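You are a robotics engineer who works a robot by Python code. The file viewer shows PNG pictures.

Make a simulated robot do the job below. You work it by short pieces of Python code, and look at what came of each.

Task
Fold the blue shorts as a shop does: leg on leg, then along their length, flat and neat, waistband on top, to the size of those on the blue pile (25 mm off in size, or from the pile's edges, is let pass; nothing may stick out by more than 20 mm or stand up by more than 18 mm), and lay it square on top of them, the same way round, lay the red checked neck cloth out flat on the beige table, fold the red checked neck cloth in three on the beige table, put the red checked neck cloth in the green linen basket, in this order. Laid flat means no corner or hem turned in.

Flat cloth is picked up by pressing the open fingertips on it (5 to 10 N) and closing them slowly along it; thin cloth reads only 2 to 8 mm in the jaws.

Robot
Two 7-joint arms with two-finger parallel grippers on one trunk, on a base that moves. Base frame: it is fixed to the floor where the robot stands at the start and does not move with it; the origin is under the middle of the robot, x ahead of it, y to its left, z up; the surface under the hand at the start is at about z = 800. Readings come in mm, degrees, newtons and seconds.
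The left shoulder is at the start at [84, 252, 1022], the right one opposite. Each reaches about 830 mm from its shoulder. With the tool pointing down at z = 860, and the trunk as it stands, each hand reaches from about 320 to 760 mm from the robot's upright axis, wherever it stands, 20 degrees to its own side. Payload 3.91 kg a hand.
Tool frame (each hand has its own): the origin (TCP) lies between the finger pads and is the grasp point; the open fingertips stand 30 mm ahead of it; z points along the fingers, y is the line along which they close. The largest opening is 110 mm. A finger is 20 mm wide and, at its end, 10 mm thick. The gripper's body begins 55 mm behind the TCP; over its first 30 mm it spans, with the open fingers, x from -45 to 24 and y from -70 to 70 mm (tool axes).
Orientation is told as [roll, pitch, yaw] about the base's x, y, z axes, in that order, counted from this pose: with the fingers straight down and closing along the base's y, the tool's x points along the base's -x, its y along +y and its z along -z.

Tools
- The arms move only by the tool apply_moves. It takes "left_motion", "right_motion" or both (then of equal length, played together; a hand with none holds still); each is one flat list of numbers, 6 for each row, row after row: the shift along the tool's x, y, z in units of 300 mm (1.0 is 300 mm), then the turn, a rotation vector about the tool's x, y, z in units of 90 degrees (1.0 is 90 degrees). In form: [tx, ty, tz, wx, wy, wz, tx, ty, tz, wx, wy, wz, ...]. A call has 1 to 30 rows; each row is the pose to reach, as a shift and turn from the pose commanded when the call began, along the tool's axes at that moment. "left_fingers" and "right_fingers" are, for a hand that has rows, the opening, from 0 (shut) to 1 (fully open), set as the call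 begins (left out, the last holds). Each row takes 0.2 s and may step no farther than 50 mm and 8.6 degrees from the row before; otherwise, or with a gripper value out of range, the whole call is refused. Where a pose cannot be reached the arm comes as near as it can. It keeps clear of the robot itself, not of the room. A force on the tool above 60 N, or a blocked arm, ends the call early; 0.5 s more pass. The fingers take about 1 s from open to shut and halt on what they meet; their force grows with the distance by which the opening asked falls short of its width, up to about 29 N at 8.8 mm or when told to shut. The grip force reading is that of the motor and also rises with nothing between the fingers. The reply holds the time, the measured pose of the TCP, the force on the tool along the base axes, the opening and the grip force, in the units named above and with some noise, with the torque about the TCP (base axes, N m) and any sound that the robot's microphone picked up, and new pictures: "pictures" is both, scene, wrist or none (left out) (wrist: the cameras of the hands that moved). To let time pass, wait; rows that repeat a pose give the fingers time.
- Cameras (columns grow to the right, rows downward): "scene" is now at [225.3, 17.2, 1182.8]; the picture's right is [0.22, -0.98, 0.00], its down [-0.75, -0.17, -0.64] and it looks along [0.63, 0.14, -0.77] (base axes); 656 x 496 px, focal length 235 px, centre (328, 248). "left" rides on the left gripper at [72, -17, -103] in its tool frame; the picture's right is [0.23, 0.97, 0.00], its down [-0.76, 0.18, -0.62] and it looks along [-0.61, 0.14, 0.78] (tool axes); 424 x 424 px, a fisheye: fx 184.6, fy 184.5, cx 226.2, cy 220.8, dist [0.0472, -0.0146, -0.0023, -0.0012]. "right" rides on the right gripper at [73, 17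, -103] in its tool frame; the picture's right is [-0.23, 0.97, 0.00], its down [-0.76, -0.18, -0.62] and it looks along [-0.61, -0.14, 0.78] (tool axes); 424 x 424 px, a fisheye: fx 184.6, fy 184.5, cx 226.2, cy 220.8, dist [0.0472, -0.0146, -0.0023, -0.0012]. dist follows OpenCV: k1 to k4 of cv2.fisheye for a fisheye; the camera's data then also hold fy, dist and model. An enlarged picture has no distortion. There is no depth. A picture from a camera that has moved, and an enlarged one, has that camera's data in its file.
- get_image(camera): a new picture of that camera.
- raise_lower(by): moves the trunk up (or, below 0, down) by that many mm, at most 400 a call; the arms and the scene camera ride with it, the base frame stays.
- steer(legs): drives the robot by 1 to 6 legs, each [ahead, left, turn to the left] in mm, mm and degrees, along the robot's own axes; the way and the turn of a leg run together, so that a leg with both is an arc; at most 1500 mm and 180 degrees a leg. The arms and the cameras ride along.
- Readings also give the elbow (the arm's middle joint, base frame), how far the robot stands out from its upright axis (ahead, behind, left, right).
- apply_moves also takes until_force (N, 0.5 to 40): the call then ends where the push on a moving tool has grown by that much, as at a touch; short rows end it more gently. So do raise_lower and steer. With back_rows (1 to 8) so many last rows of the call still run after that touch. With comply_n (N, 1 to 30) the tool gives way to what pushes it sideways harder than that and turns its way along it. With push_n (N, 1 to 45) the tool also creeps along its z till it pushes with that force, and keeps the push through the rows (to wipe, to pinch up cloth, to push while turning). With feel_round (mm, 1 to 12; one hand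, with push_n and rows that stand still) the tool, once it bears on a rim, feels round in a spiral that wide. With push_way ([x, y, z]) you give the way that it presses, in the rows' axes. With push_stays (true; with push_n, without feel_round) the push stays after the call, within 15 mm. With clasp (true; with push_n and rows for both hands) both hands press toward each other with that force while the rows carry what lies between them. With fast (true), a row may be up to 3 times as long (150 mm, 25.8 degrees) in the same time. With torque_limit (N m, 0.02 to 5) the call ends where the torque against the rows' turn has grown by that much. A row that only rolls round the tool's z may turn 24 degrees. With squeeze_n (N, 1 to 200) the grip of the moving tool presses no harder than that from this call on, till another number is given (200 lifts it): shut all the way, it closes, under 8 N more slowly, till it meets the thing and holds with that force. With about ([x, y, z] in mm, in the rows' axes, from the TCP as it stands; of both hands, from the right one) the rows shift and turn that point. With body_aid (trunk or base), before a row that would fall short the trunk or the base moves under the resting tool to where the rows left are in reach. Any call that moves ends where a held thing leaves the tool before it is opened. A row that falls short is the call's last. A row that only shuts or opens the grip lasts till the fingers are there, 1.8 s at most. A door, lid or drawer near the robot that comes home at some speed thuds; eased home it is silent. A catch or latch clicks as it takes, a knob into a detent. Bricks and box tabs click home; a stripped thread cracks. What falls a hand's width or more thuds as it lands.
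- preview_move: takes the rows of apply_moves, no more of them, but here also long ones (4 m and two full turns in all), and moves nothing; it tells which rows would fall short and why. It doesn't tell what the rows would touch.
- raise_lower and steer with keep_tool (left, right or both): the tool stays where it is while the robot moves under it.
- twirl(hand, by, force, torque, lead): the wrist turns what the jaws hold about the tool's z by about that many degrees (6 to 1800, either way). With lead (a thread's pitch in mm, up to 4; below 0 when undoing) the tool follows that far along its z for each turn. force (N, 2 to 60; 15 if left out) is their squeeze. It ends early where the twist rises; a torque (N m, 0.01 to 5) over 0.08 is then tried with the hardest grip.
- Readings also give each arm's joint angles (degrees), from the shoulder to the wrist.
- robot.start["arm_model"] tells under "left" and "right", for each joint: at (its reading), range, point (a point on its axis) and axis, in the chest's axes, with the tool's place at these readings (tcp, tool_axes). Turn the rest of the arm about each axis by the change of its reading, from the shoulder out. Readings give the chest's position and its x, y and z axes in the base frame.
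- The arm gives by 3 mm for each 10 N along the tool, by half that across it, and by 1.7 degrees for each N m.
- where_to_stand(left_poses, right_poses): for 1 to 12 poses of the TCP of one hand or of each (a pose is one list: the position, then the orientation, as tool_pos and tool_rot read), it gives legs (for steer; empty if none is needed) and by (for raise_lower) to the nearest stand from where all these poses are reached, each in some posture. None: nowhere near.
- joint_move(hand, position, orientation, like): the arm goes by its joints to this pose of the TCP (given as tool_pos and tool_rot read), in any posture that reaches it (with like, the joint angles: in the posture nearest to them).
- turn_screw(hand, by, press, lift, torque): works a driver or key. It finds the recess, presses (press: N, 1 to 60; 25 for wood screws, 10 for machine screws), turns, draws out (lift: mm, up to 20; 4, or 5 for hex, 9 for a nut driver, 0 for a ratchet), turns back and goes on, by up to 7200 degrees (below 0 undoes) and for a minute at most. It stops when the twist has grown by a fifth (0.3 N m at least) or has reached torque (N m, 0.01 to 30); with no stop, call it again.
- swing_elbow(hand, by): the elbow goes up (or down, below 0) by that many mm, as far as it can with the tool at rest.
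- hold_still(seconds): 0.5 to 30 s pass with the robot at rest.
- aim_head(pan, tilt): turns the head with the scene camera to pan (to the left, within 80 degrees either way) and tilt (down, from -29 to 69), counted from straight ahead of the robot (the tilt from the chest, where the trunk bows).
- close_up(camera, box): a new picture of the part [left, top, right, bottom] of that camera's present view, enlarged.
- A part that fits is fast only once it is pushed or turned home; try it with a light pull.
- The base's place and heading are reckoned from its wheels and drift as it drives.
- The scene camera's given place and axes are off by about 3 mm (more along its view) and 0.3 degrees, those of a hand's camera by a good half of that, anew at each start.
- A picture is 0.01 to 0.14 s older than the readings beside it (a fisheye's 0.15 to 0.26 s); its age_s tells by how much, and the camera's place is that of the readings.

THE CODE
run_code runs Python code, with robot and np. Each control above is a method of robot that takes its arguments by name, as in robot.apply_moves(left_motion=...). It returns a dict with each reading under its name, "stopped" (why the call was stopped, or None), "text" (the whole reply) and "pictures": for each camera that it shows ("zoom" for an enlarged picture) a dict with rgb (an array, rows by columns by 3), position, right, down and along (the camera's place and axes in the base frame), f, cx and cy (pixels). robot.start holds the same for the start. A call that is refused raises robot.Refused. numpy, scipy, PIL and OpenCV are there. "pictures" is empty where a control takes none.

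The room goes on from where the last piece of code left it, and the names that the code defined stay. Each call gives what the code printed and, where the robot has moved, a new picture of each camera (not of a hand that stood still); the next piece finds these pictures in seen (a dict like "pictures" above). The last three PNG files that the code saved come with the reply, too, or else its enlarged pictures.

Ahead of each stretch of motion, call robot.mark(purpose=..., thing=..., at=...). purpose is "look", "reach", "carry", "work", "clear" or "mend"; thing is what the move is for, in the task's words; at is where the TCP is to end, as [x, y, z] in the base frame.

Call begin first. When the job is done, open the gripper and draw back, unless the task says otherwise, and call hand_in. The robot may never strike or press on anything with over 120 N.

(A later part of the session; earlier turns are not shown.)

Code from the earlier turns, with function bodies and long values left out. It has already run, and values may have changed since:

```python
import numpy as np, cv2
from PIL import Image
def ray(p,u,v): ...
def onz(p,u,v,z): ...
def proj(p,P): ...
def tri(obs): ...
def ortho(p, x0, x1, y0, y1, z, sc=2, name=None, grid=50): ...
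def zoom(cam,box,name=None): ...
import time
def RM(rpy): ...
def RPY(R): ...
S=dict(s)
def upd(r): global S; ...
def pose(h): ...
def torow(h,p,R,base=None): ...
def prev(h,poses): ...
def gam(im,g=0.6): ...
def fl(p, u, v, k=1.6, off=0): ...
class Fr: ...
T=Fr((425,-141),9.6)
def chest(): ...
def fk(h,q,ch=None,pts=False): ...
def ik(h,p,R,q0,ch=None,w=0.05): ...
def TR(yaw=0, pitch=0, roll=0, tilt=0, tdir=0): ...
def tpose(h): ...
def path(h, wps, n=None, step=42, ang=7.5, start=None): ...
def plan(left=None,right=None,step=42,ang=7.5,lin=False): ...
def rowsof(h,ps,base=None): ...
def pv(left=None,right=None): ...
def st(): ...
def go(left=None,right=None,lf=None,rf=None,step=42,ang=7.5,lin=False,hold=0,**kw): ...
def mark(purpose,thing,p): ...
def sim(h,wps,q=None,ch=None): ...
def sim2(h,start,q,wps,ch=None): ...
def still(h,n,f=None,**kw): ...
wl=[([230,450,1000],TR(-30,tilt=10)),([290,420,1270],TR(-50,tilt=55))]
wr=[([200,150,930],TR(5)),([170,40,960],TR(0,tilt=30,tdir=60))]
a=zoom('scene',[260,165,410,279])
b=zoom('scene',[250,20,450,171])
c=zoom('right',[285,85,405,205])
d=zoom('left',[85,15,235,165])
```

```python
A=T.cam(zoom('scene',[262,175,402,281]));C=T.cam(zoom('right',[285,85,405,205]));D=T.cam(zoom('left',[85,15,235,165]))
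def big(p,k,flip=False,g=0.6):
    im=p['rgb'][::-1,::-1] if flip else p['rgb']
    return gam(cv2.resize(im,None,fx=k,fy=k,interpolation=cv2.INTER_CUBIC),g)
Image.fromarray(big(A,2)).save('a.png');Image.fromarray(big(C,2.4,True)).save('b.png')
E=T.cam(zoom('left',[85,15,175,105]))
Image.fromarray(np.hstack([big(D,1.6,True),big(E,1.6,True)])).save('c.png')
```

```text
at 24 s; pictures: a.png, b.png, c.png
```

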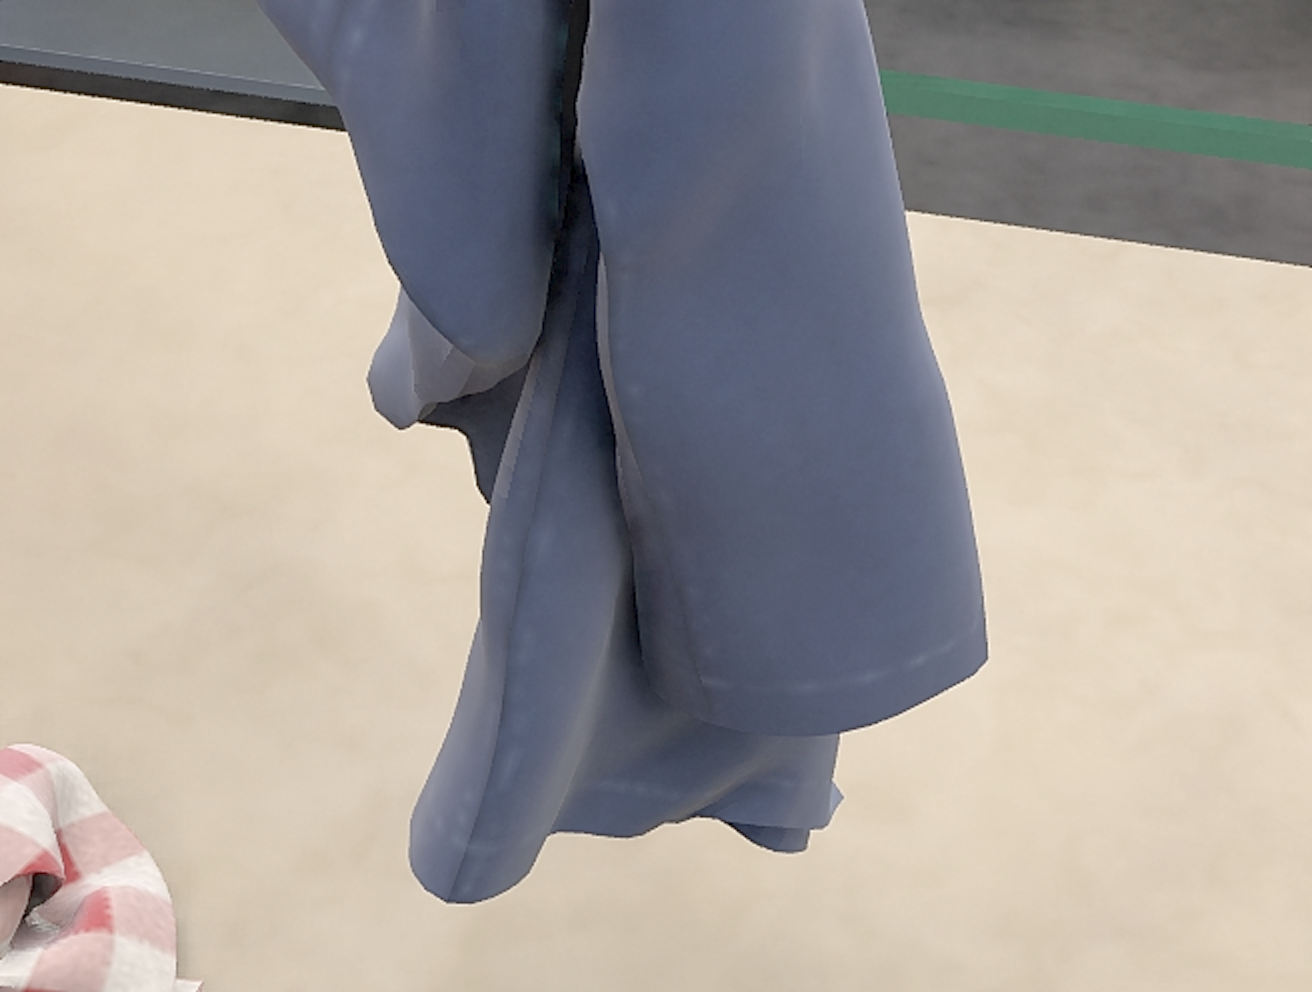

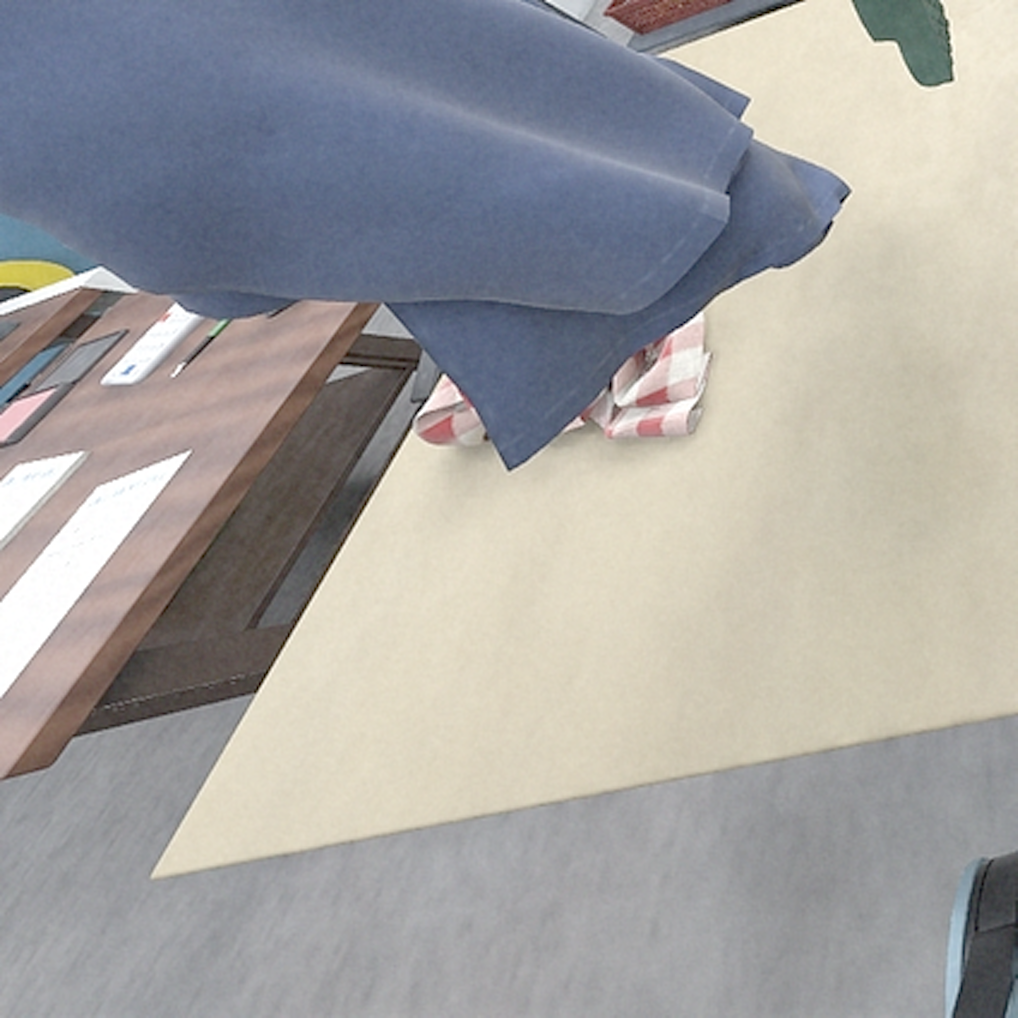

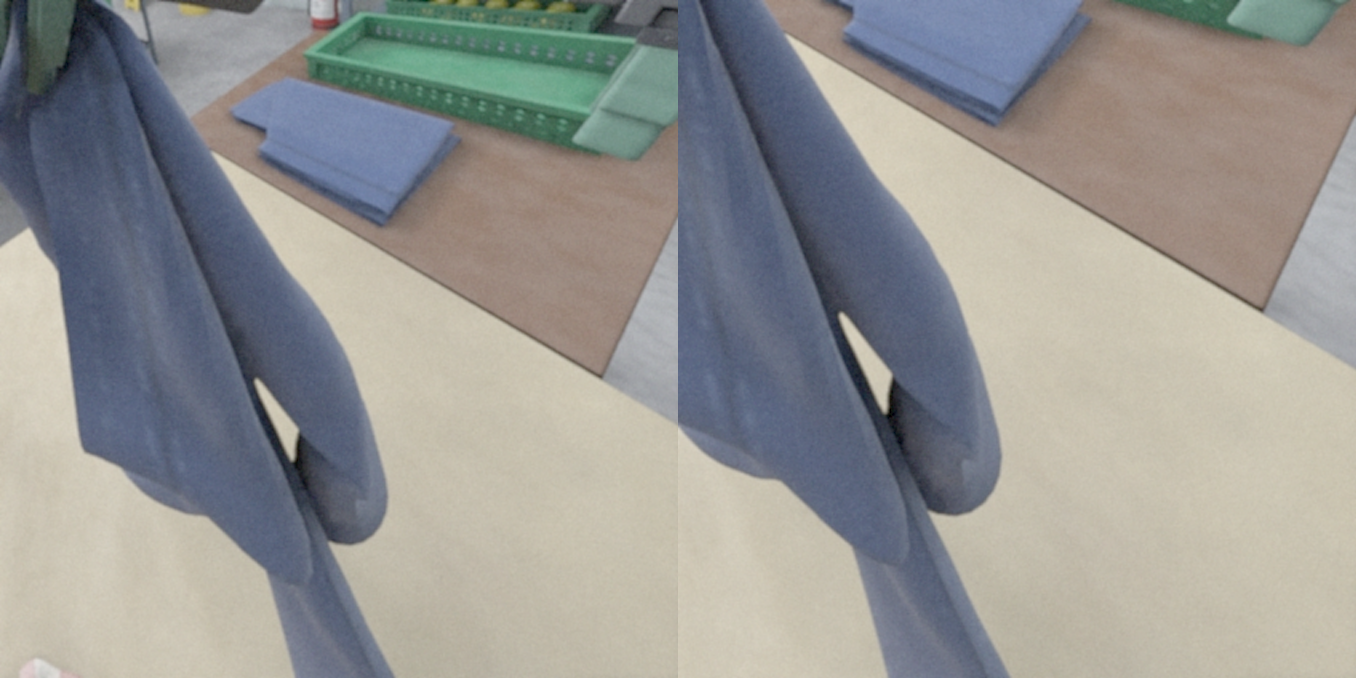

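```python
g=tpose('left')[0]
def sc(p,u,v,k=2,ox=0,oy=0): return (p,(u-ox+.5)/k-.5,(v-oy+.5)/k-.5)
a_=T.cam(a);b_=T.cam(b)
for n,o in {'near hem corner':[sc(A,452,903),fl(C,511,470,2.4)],
 'far bottom':[sc(A,843,797),fl(C,850,192,2.4)],
 'upper leg near':[sc(A,715,722),fl(C,635,313,2.4)],
 'upper leg right':[sc(A,988,660),fl(C,729,222,2.4)],
 'R corner':[(a_,113,14),fl(D,85,452)],
 'R fold':[(a_,245,216),fl(D,298,583)],
 }.items():
    P,e=tri(o);print(n,P,np.round(e,1),'dist',np.linalg.norm(P-g).round())
```

```text
near hem corner [ 142.4  416.5 1014.6] [2.7 2.7] dist 390.0
far bottom [301.5 340.  878.3] [5.6 5.6] dist 514.0
upper leg near [ 198.6  365.5 1023.4] [0.3 0.3] dist 373.0
upper leg right [ 225.9  304.1 1034.4] [1.5 1.5] dist 374.0
R corner [ 237.6  480.4 1195.2] [0.1 0.1] dist 197.0
R fold [ 189.8  416.2 1131.9] [5.2 5.2] dist 264.0
at 24 s; pictures: none, as the robot has not moved
```

```python
t1=T.cam(zoom('scene',[280,0,380,76]));t2=T.cam(zoom('scene',[280,70,380,146]));t3=T.cam(zoom('scene',[280,140,380,216]));t4=T.cam(zoom('scene',[280,205,380,281]))
Image.fromarray(gam(np.hstack([np.vstack([t1['rgb'],t2['rgb']]),np.vstack([t3['rgb'],t4['rgb']])]),.55)).save('a.png')
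c=T.cam(zoom('right',[340,130,424,230]));d=T.cam(zoom('left',[170,110,290,240]));e=T.cam(zoom('left',[130,90,230,190]))
Image.fromarray(np.hstack([big(d,1.6,True,.5),big(e,1.6,True,.5)])).save('b.png')
Image.fromarray(big(c,2,True,.5)).save('c.png')
```

```text
at 24 s; pictures: a.png, b.png, c.png
```

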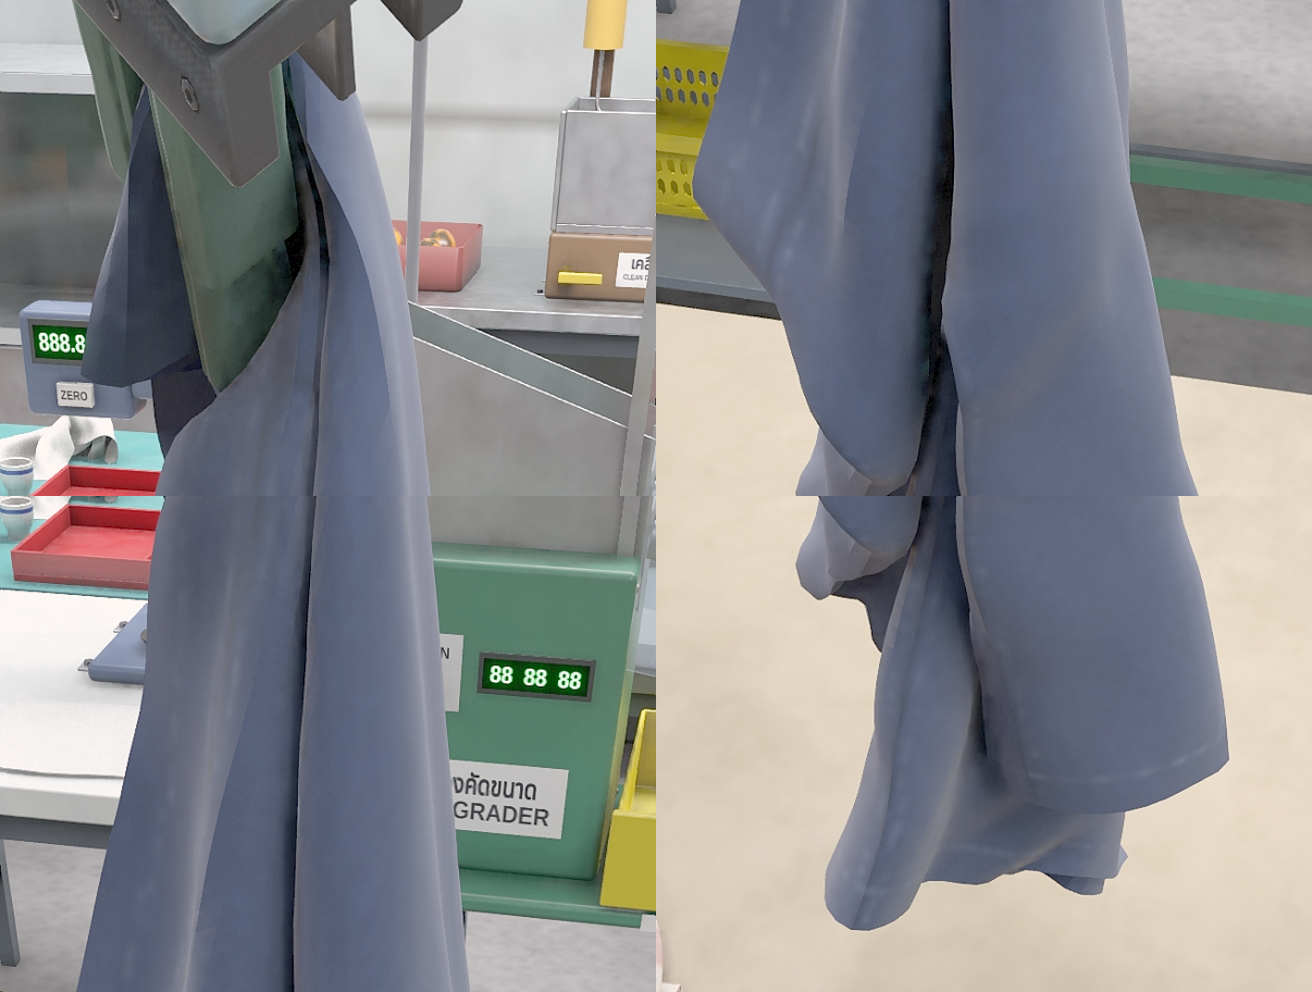

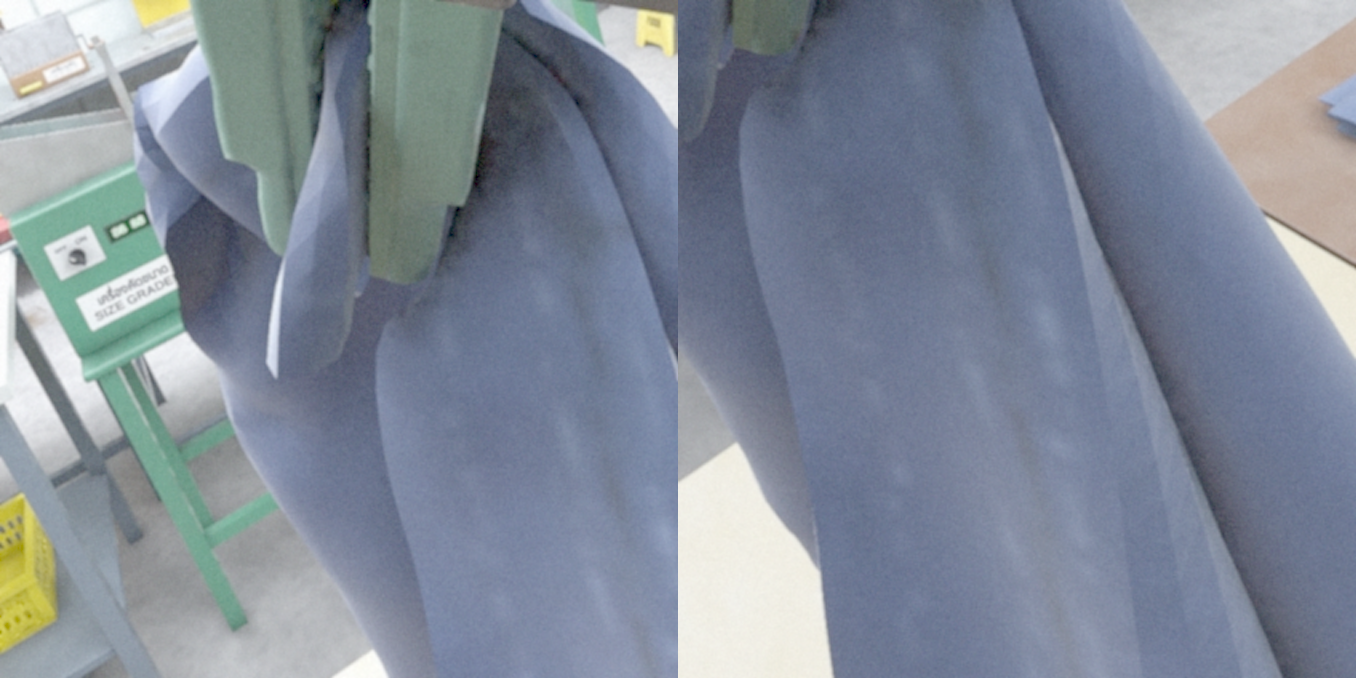

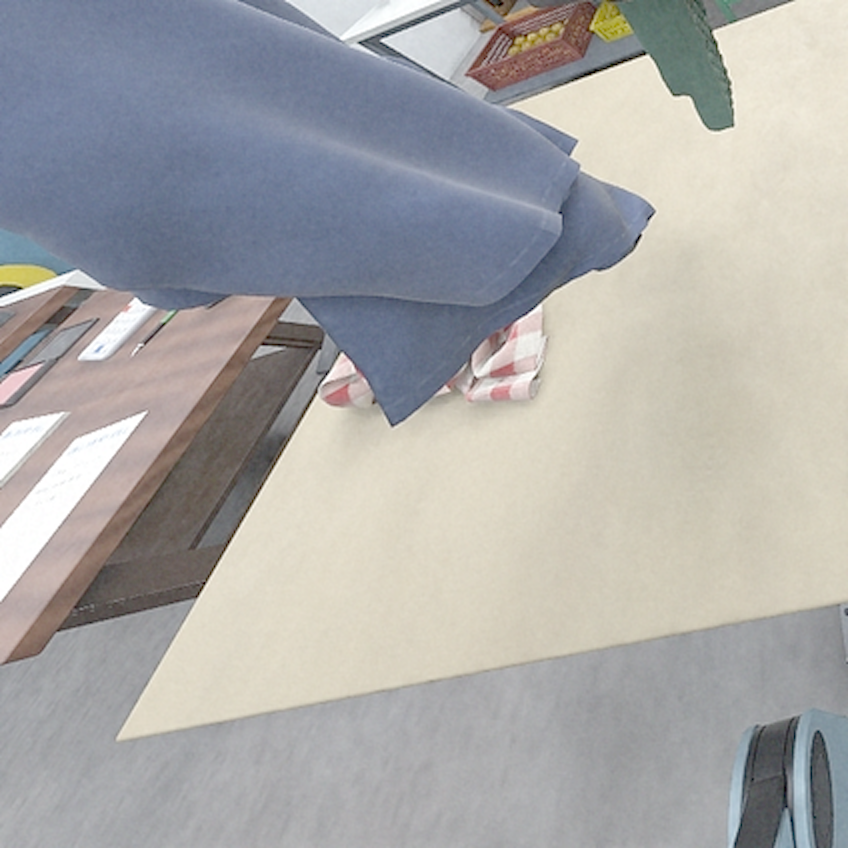

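```python
def OR(z,x):
    z=np.array(z,float);z/=np.linalg.norm(z);x=np.array(x,float);x-=z*(x@z);x/=np.linalg.norm(x)
    return np.stack([x,np.cross(z,x),z],1)
def hd(a,e=0): a,e=np.radians([a,e]);return np.array([np.cos(a)*np.cos(e),np.sin(a)*np.cos(e),np.sin(e)])
p,R=tpose('left');print(R.T*10)
wl=[([280,440,1390],TR(20,tilt=30)),([290,450,1400],TR(100,tilt=25,tdir=-20))]
wr=[([170,150,1200],TR(-60,tilt=40,tdir=55)),([170,270,1215],OR(hd(45,-15),[0,0,1]))]
sim('left',wl);sim('right',wr+[([280,390,1215],OR(hd(45,-15),[0,0,1]))])
print(pv(wl,wr))
```

```text
[[-6.   6.7 -4.4]
 [ 5.2  7.4  4.2]
 [ 6.1  0.3 -7.9]]
left [ 280.  440. 1390.] [130  28 -83  86  91 -98  77] err 0.0 0.0 elbow [  41.8  680.  1423.5]
left [ 290.  450. 1400.] [137  29 -94  77 108 -90 150] err 0.0 0.0 elbow [  23.3  684.3 1446. ]
right [ 170.  150. 1200.] [ 83  55 -55 130 -94  75 -46] err 0.0 0.0 elbow [  -2.  -213.1 1220.5]
right [ 170.  270. 1215.] [  57   30  -46  141 -150   70   38] err 0.1 0.1 elbow [  25.8 -104.5 1076.6]
right [ 280.  390. 1215.] [  68   11  -55  108 -155   59   34] err 0.0 0.0 elbow [  81.     5.5 1104.2]
every row is in reach
at 24 s; pictures: scene
```

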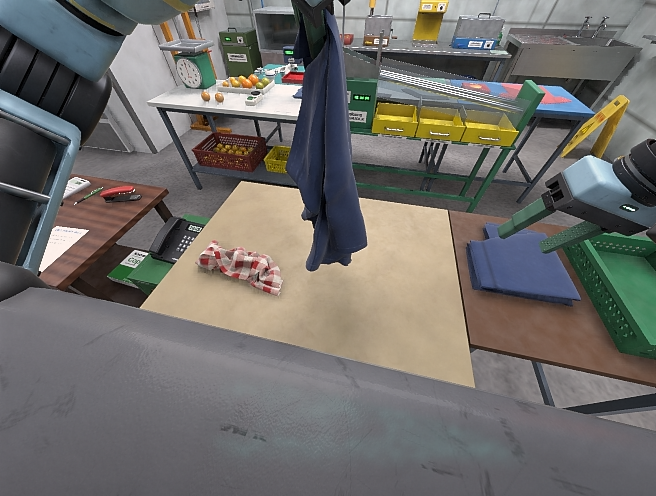

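```python
def gox(left=None,right=None,**kw):
    t=pv(left,right)
    if 'every row' not in t:
        print('NOT MOVED:',t); return None
    return go(left,right,**kw)
wr=[([170,130,1200],TR(-60,tilt=40,tdir=55)),([170,240,1215],OR(hd(50,-20),[0,0,1]))]
mark('reach','blue shorts',wr[-1][0])
gox(wl,wr,rf=70,ang=7)
st()
```

```text
["left joints allow a turn about the tool's z of: [320.0, -20.0]", "right joints allow a turn about the tool's z of: [180.0, -270.0]"]
left [ 287.2  449.4 1402.4] [-22.1  12.2  97.8] F [-0.3 -1.6 -1.9] gap 7.0 22.4 q [ 125   28  -76   77   95 -100  152] elb [  50.2  680.1 1406.8]
right [ 168.5  240.3 1217.8] [   0.1   70.5 -130.1] F [-3.1 -1.7 -3. ] gap 70.7 0.0 q [  61   40  -44  140 -134   64   35] elb [  12.5 -153.1 1115.1]
t 29.1 robot [-222.4  297.3] 0.3 trunk [-511.0, 3.0] stopped None
at 29 s; pictures: scene, right, left
```

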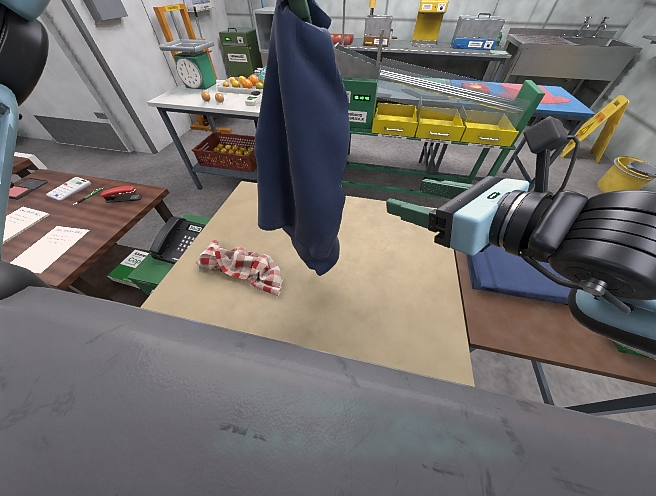

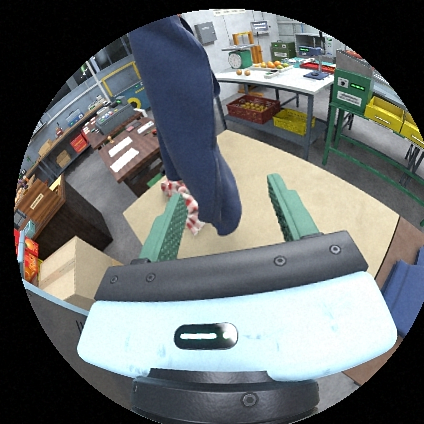

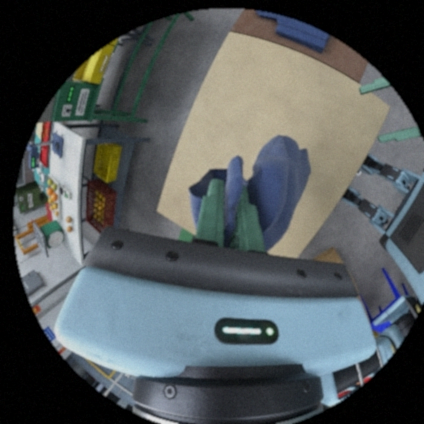

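```python
time.sleep(2)
A=T.cam(zoom('scene',[215,10,415,161]));B=T.cam(zoom('scene',[215,135,415,286]))
Image.fromarray(gam(np.vstack([A['rgb'],B['rgb']]),.55)).save('a.png')
C=T.cam(zoom('right',[105,15,275,185]));C2=T.cam(zoom('right',[135,110,275,250]));D=T.cam(zoom('left',[170,110,330,270]))
Image.fromarray(np.hstack([big(C,1.6,False,.55),big(C2,1.6,False,.55)])).save('b.png')
Image.fromarray(big(D,2,False,.55)).save('c.png')
```

```text
at 34 s; pictures: a.png, b.png, c.png
```

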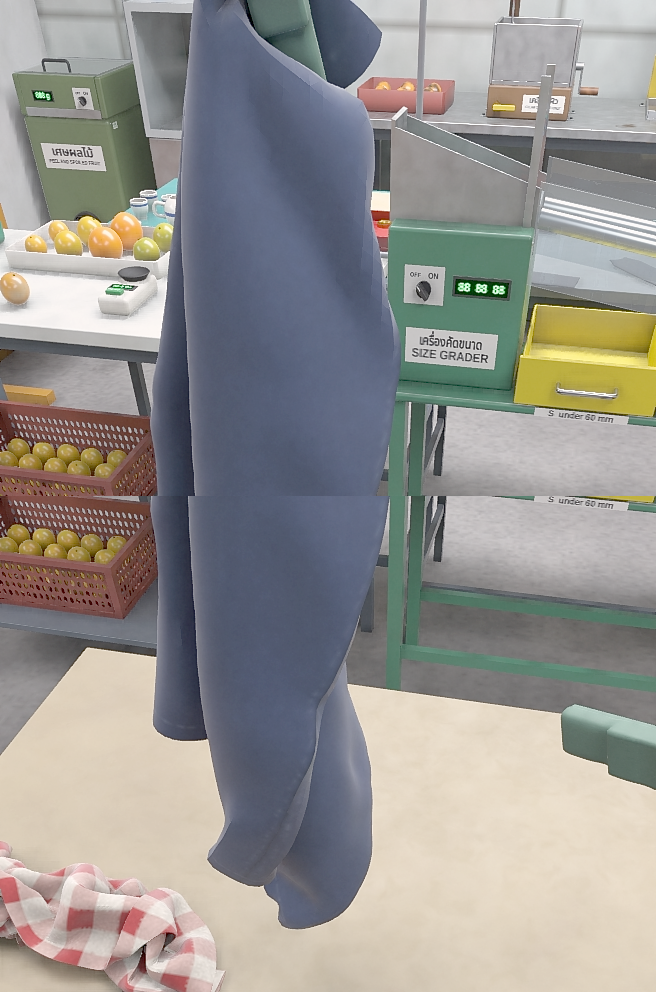

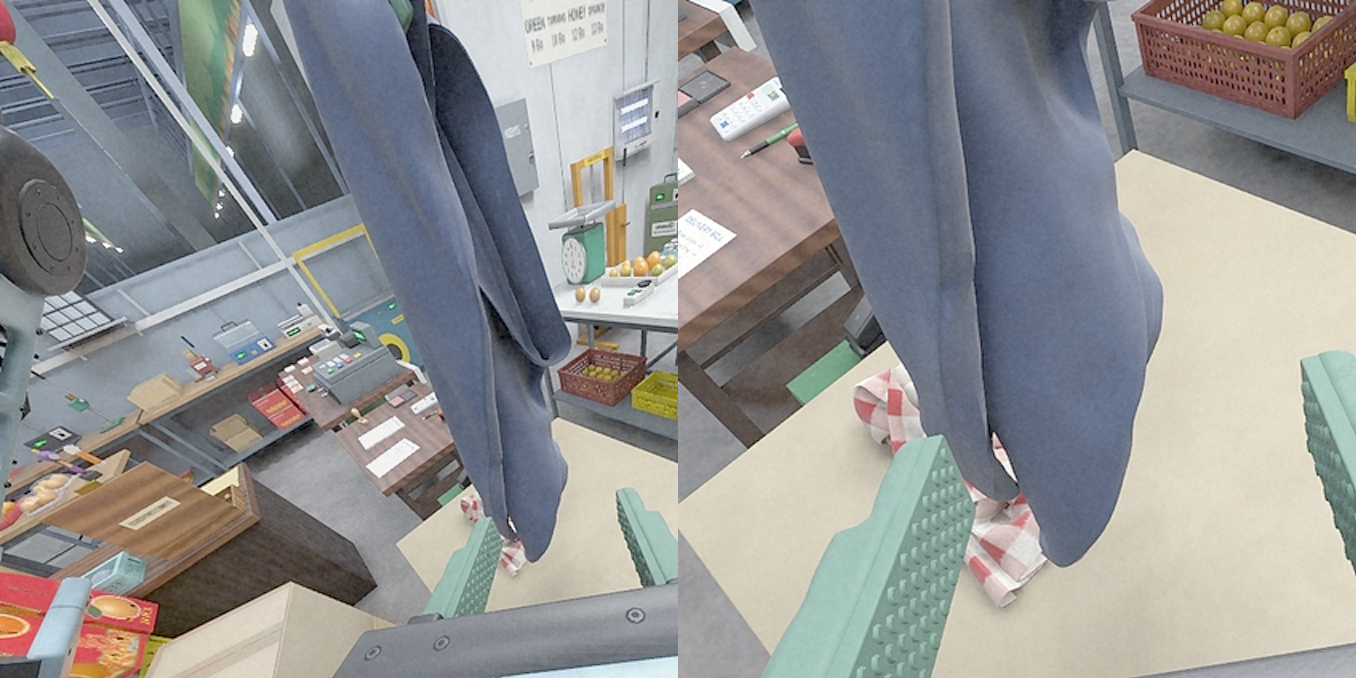

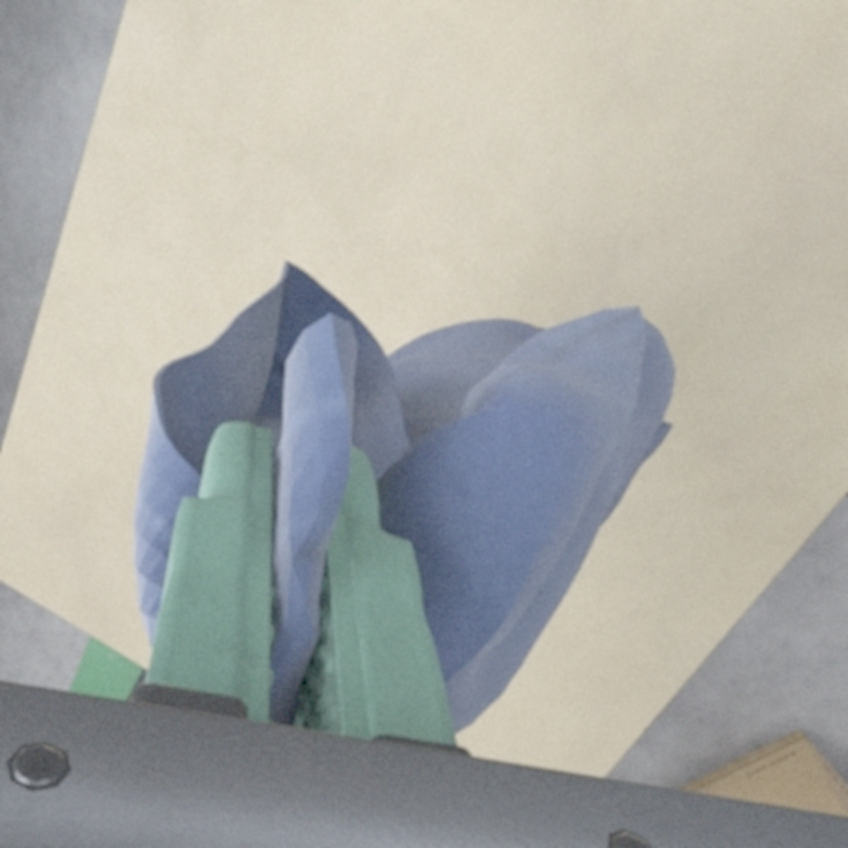

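```python
g=tpose('left')[0]
for n,o in {'loop end':[sc(C,552,362,1.6),sc(D,288,263,2)],
 'near kink':[(A,365,105),sc(D,470,400,2)],
 'near corner':[(A,398,370),sc(D,638,308,2)],
 'near corner b':[(A,398,370),sc(C,482,290,1.6)],
 'near corner c':[sc(D,638,308,2),sc(C,482,290,1.6)],
 'seam end':[(B,262,388),sc(C2,985,497,1.6,678)],
 'lowest':[(B,300,432),sc(C2,1065,567,1.6,678)],
 'seam mid':[(B,318,205),sc(C2,975,265,1.6,678)],
 }.items():
    P,e=tri(o);print(n,P,np.round(e,1),'dist',np.linalg.norm(P-g).round())
E=T.cam(zoom('right',[130,10,230,110]));F=T.cam(zoom('right',[160,60,250,150]))
Image.fromarray(np.hstack([big(E,1.6,False,.45),big(F,1.6,False,.45)])).save('a.png')
G=T.cam(zoom('scene',[265,0,365,76]));H=T.cam(zoom('scene',[275,70,375,146]));I=T.cam(zoom('scene',[265,140,365,216]));J=T.cam(zoom('scene',[250,205,350,281]))
Image.fromarray(gam(np.hstack([np.vstack([G['rgb'],H['rgb']]),np.vstack([I['rgb'],J['rgb']])]),.55)).save('b.png')
```

```text
loop end [ 360.4  436.7 1190. ] [10.7 10.7] dist 225.0
near kink [ 275.6  413.9 1373.6] [3.8 3.8] dist 47.0
near corner [ 252.4  389.8 1279.3] [1.2 1.2] dist 141.0
near corner b [ 262.5  390.5 1276.3] [0.9 0.9] dist 141.0
near corner c [ 256.2  388.5 1278.3] [4.8 4.8] dist 142.0
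seam end [202.5 474.5 981.8] [1.4 1.4] dist 430.0
lowest [218.5 453.  904.5] [4.9 4.9] dist 503.0
seam mid [ 242.4  434.5 1134.1] [2. 2.] dist 272.0
at 38 s; pictures: a.png, b.png
```

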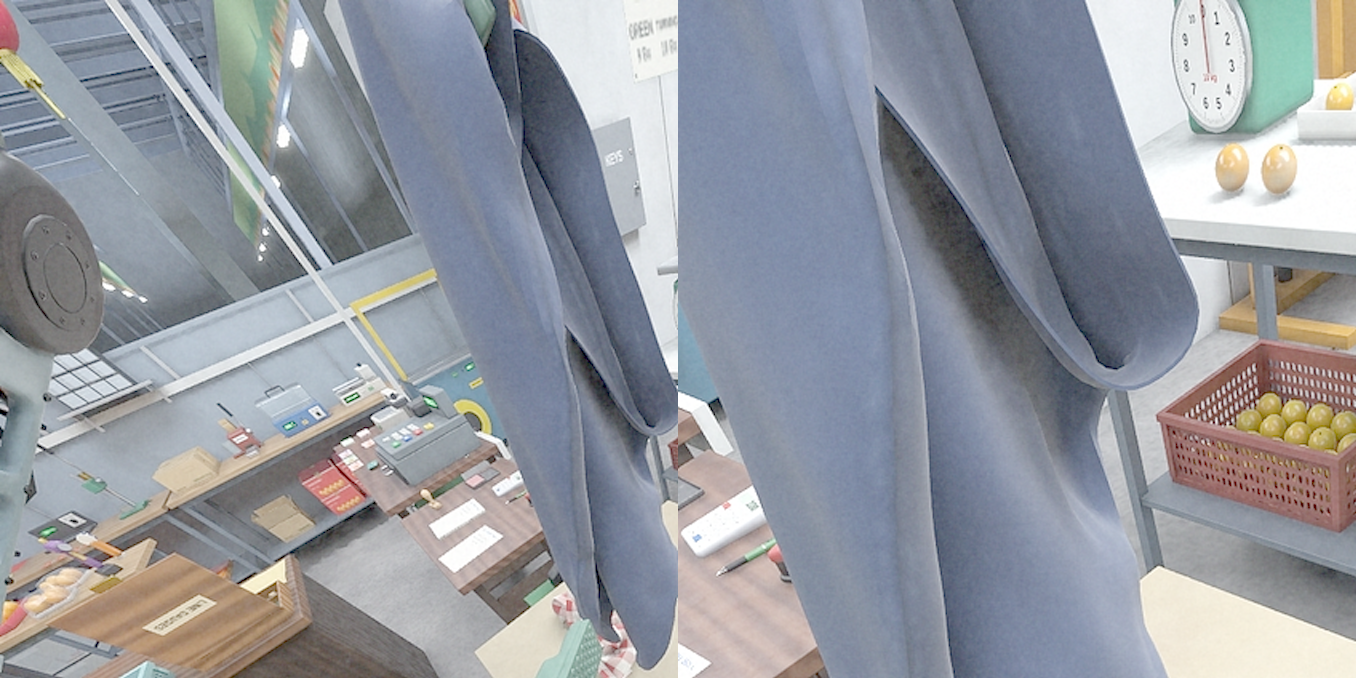

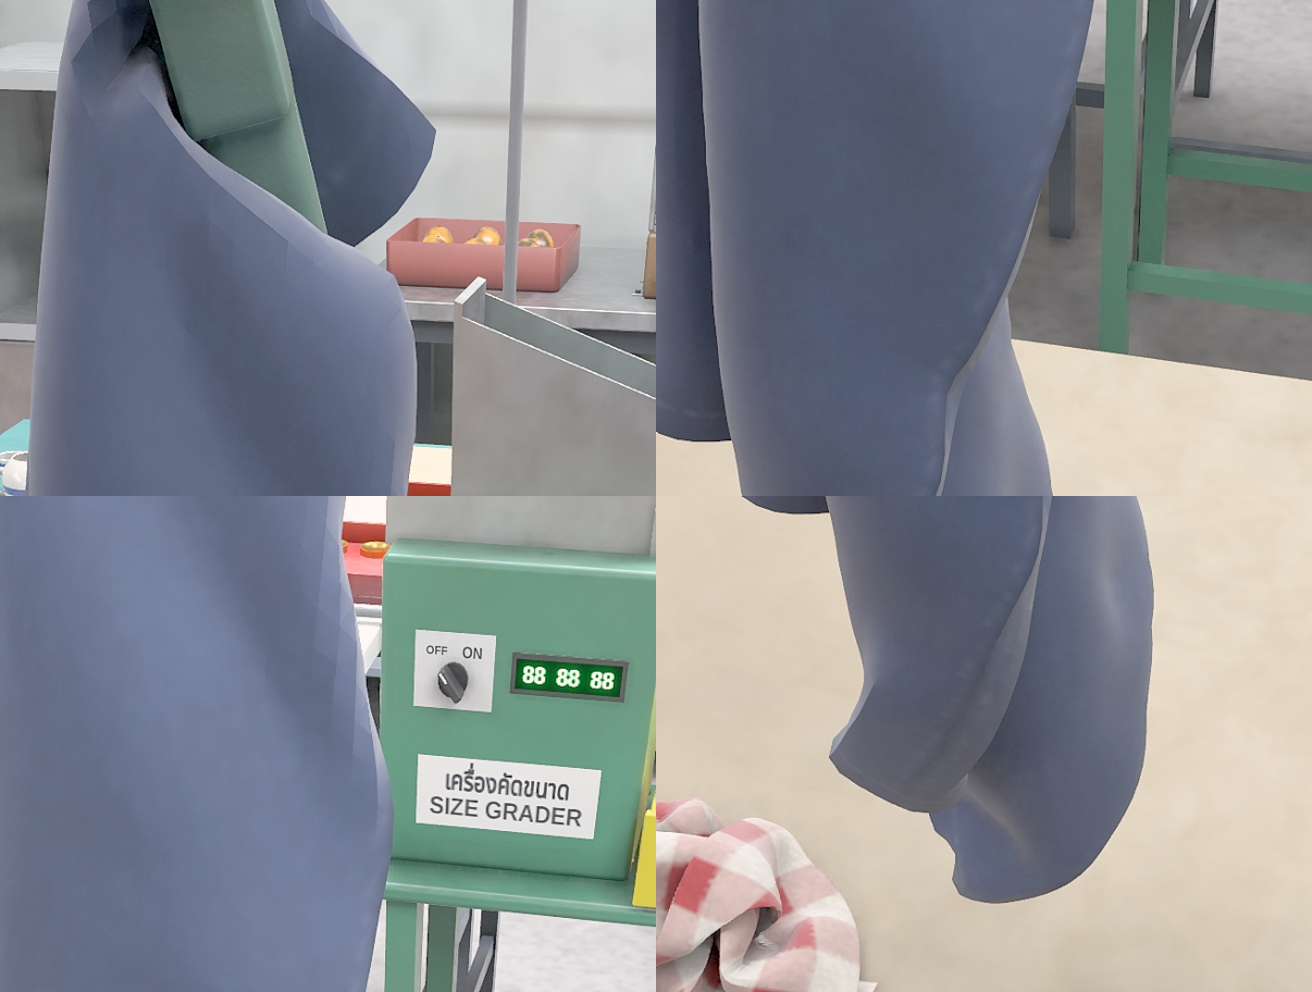

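```python
for z in (1230,1210,1190,1170):
    print(z,'left tip',onz(*sc(D,288,263,2),z),'left kink',onz(*sc(D,158,375,2),z),'right',onz(*sc(F,1130,388,1.6,678),z),onz(*sc(F,1198,320,1.6,678),z))
print(D['position'],F['position'])
# epipolar line of left tip in right picture
im=big(F,2.4,False,.45).copy()
for (u,v),col in (((288,263),(255,0,0)),((158,375),(0,255,0)),((385,355),(255,255,0)),((408,445),(0,255,255))):
    for z in range(1150,1400,10):
        q=(proj(F,onz(*sc(D,u,v,2),z))+.5)*2.4
        if np.all(np.isfinite(q)) and np.abs(q).max()<3000:
            cv2.circle(im,(int(q[0]),int(q[1])),3,col,-1)
            if z%20==0: cv2.putText(im,str(z),(int(q[0])+4,int(q[1])),0,.4,col,1)
Image.fromarray(im).save('a.png')
```

```text
1230 left tip [ 357.5  426.9 1230. ] left kink [ 387.4  484.5 1230. ] right [ 281.5  359.3 1230. ] [ 313.6  367.2 1230. ]
1210 left tip [ 363.6  428.9 1210. ] left kink [ 395.6  490.6 1210. ] right [ 313.8  400.3 1210. ] [ 353.1  410.  1210. ]
1190 left tip [ 369.7  430.9 1190. ] left kink [ 403.7  496.6 1190. ] right [ 346.2  441.3 1190. ] [ 392.5  452.7 1190. ]
1170 left tip [ 375.8  432.9 1170. ] left kink [ 411.9  502.6 1170. ] right [ 378.5  482.3 1170. ] [ 431.9  495.5 1170. ]
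[ 270.1  397.8 1517. ] [ 134.6  173.1 1320.8]
at 38 s; pictures: a.png
```

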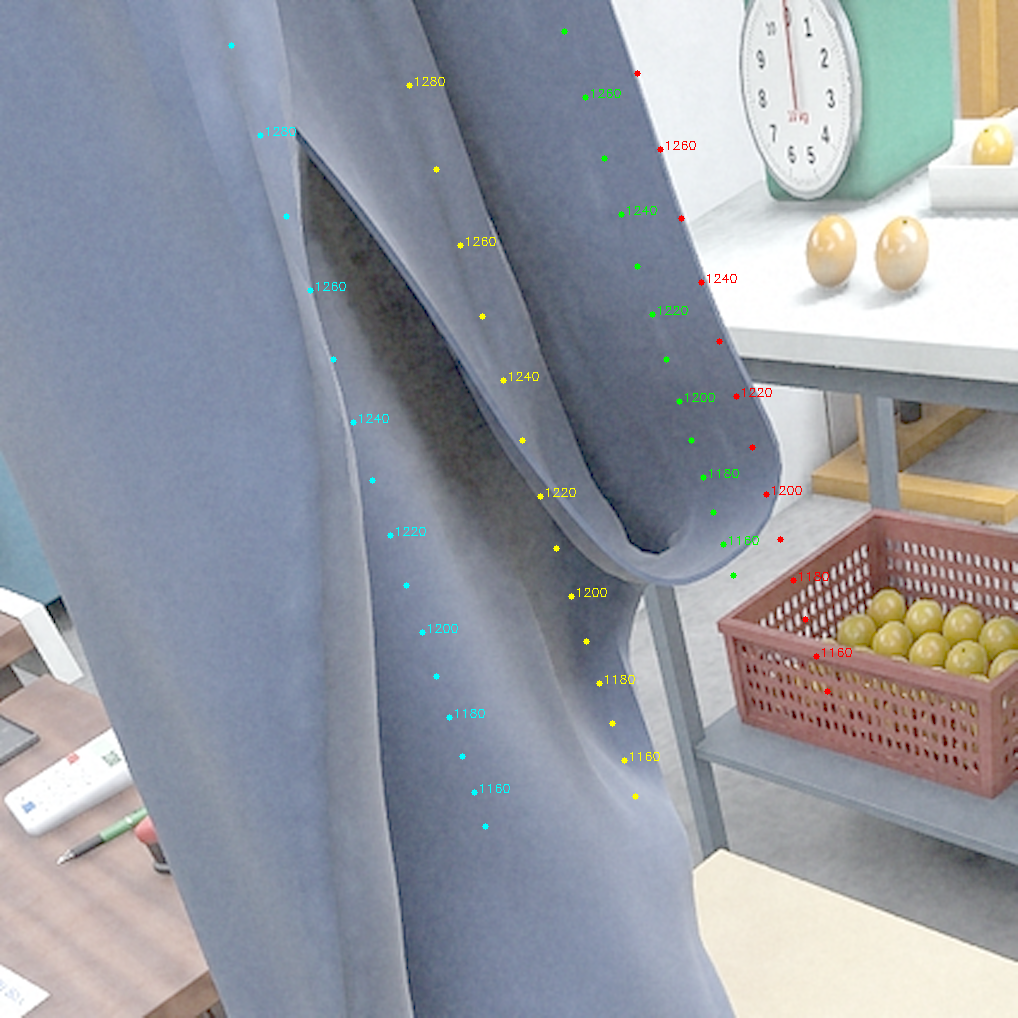

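```python
Rg=OR(hd(85,-10),[0,0,1])
wr=[([290,270,1218],OR(hd(72,-15),[0,0,1])),([348,365,1217],Rg)]
sim('right',wr+[([354,438,1206],Rg)])
mark('reach','blue shorts',[354,438,1206])
gox(right=wr,rf=95,step=30)
st()
```

```text
right [ 290.  270. 1218.] [ 64  28 -40 101 -93  53 -21] err 0.1 0.1 elbow [  48.9  -93.8 1107.6]
right [ 348.  365. 1217.] [ 71   7 -39  68 -79  60 -50] err 0.1 0.1 elbow [  92.2   24.7 1130.7]
right [ 354.  438. 1206.] [ 74  -3 -42  57 -80  55 -55] err 0.0 0.0 elbow [  97.1   80.8 1148.2]
["right joints allow a turn about the tool's z of: [290.0, -120.0]"]
left [ 287.   448.7 1402.4] [-22.1  12.1  97.6] F [ 0.1 -1.4 -2.1] gap 7.0 22.3 q [ 126   28  -77   77   96 -100  152] elb [  48.2  680.5 1410. ]
right [ 348.2  365.1 1216.1] [  0.9  79.8 -94. ] F [-1.5 -1.7 -1.1] gap 94.5 0.2 q [ 74  10 -45  68 -73  56 -52] elb [  97.2    9.8 1143. ]
t 40.5 robot [-222.5  297.3] 0.3 trunk [-511.0, 3.0] stopped None
at 41 s; pictures: scene, right
```

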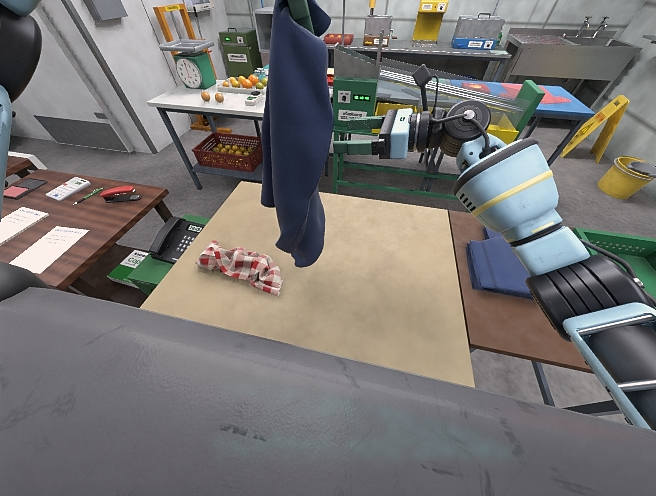

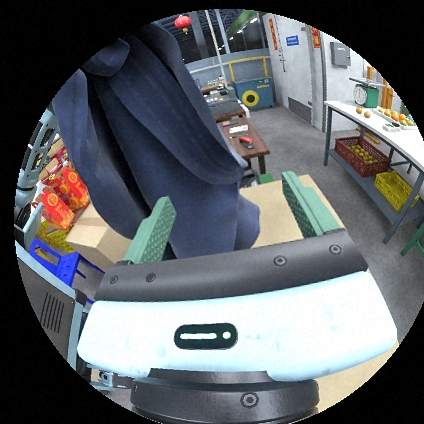

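```python
K=T.cam(zoom('right',[50,20,290,260]))
K2=T.cam(zoom('right',[160,110,280,230]));D2=T.cam(zoom('left',[170,110,330,270]))
Image.fromarray(big(K,2.4,False,.5)).save('a.png')
Image.fromarray(np.hstack([big(K2,1.6,False,.5),big(D2,1.6,False,.5)])).save('b.png')
ims=[]
for i in range(6):
    r=robot.get_image(camera='scene');ims.append(r['pictures']['scene']['rgb'][0:290,230:400]);time.sleep(.2)
Image.fromarray(np.hstack(ims)).save('c.png');print(r['text'])
```

```text
taken
at 42 s; pictures: a.png, b.png, c.png
```

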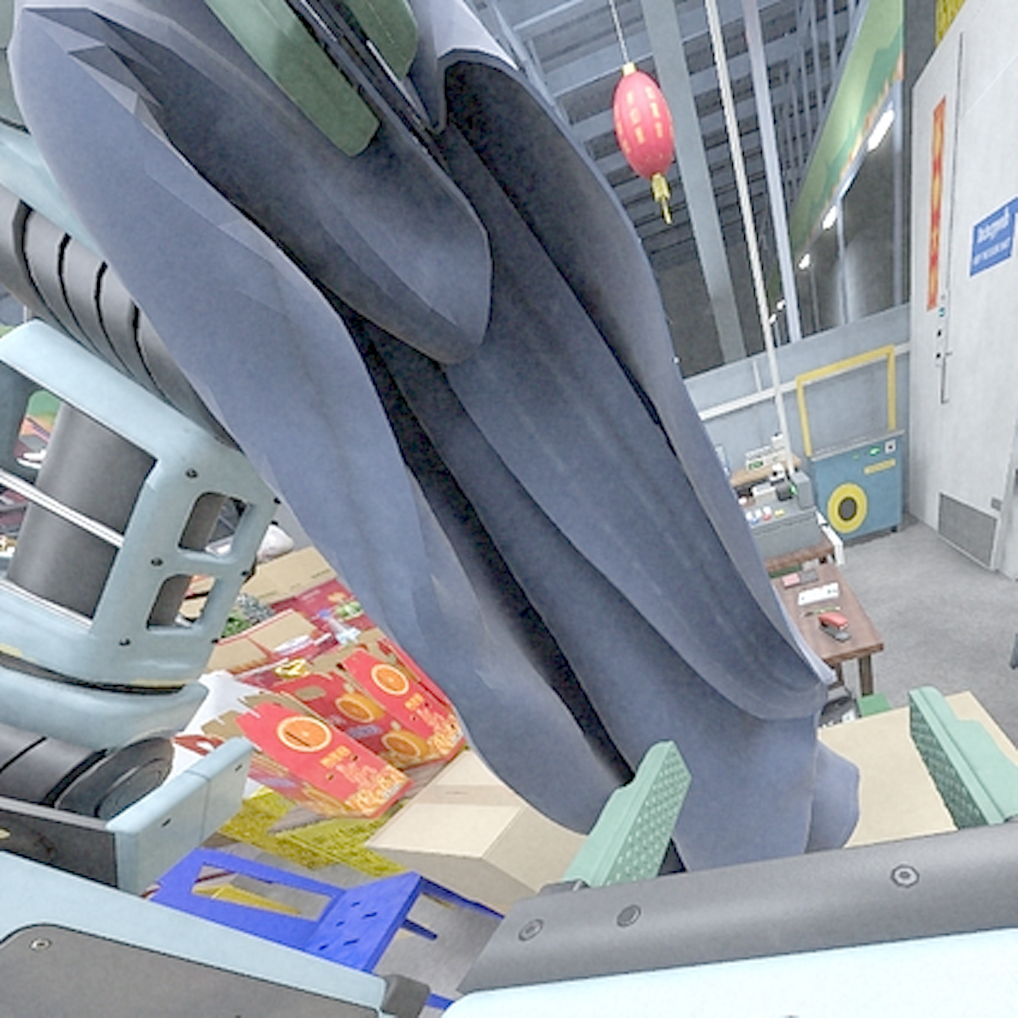

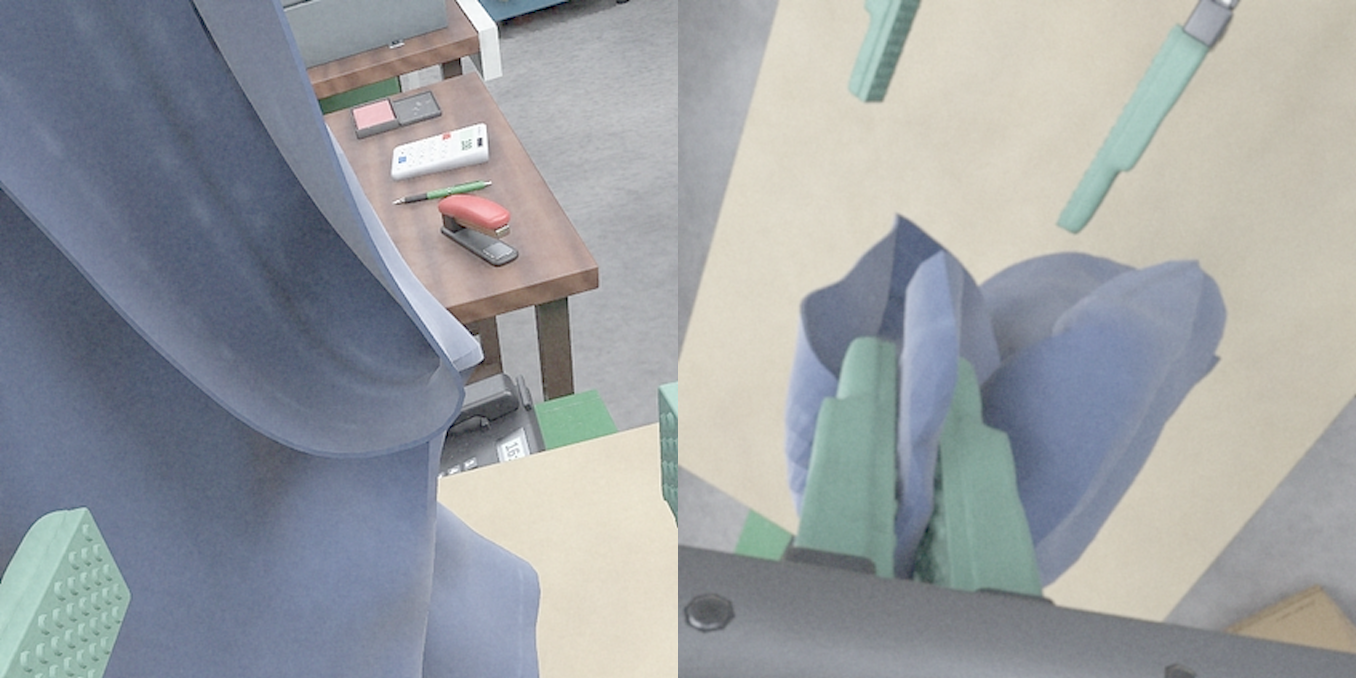

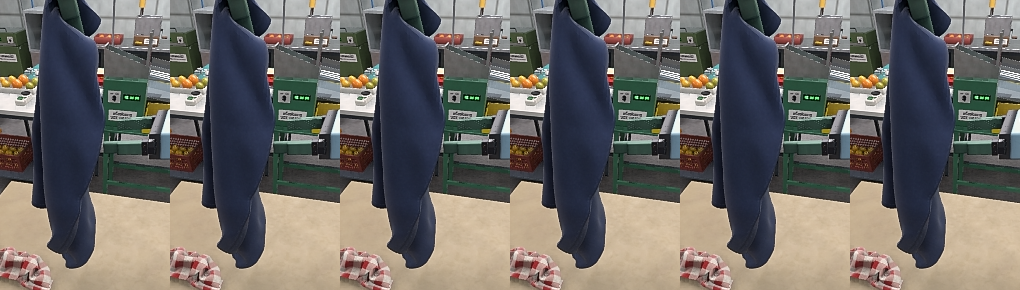

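```python
P,e=tri([sc(K2,462,372,1.6),sc(D2,897,214,1.6,678)]);print(P,e)
for z in (1210,1200,1190,1180): print(onz(*sc(K2,360,455,1.6),z),onz(*sc(K2,200,385,1.6),z+20))
```

```text
[ 371.5  433.3 1201.3] [0.6396608080253825, 0.6396608080254673]
[ 349.3  403.9 1210. ] [ 327.4  406.2 1230. ]
[ 348.4  417.4 1200. ] [ 323.4  423.6 1220. ]
[ 347.5  430.9 1190. ] [ 319.4  440.9 1210. ]
[ 346.7  444.3 1180. ] [ 315.4  458.2 1200. ]
at 42 s; pictures: none, as the robot has not moved
```

```python
mark('reach','blue shorts',[356,440,1213])
gox(right=[([354,441,1213],OR(hd(87,-5),[0,0,1]))],rf=104,step=20)
still('right',1,0)
st()
K2=T.cam(zoom('right',[150,110,290,250]));D2=T.cam(zoom('left',[170,110,330,270]))
Image.fromarray(np.hstack([big(K2,1.6,False,.5),big(D2,1.6,False,.5)])).save('b.png')
```

```text
["right joints allow a turn about the tool's z of: [280.0, -110.0]"]
["right joints allow a turn about the tool's z of: [280.0, -110.0]"]
left [ 287.3  449.5 1402.4] [-22.1  12.1  97.7] F [ 0.2 -1.7 -2.3] gap 7.0 22.0 q [ 126   28  -77   77   96 -100  152] elb [  48.2  680.5 1410. ]
right [ 354.2  441.3 1212.4] [  0.3  84.8 -92.6] F [-1.9 -2.  -0.2] gap 3.8 8.9 q [ 76  -3 -44  54 -70  54 -62] elb [  99.3   82.6 1151.9]
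t 48.5 robot [-222.4  297.3] 0.3 trunk [-511.0, 3.0] stopped None
at 49 s; pictures: scene, right, b.png
```

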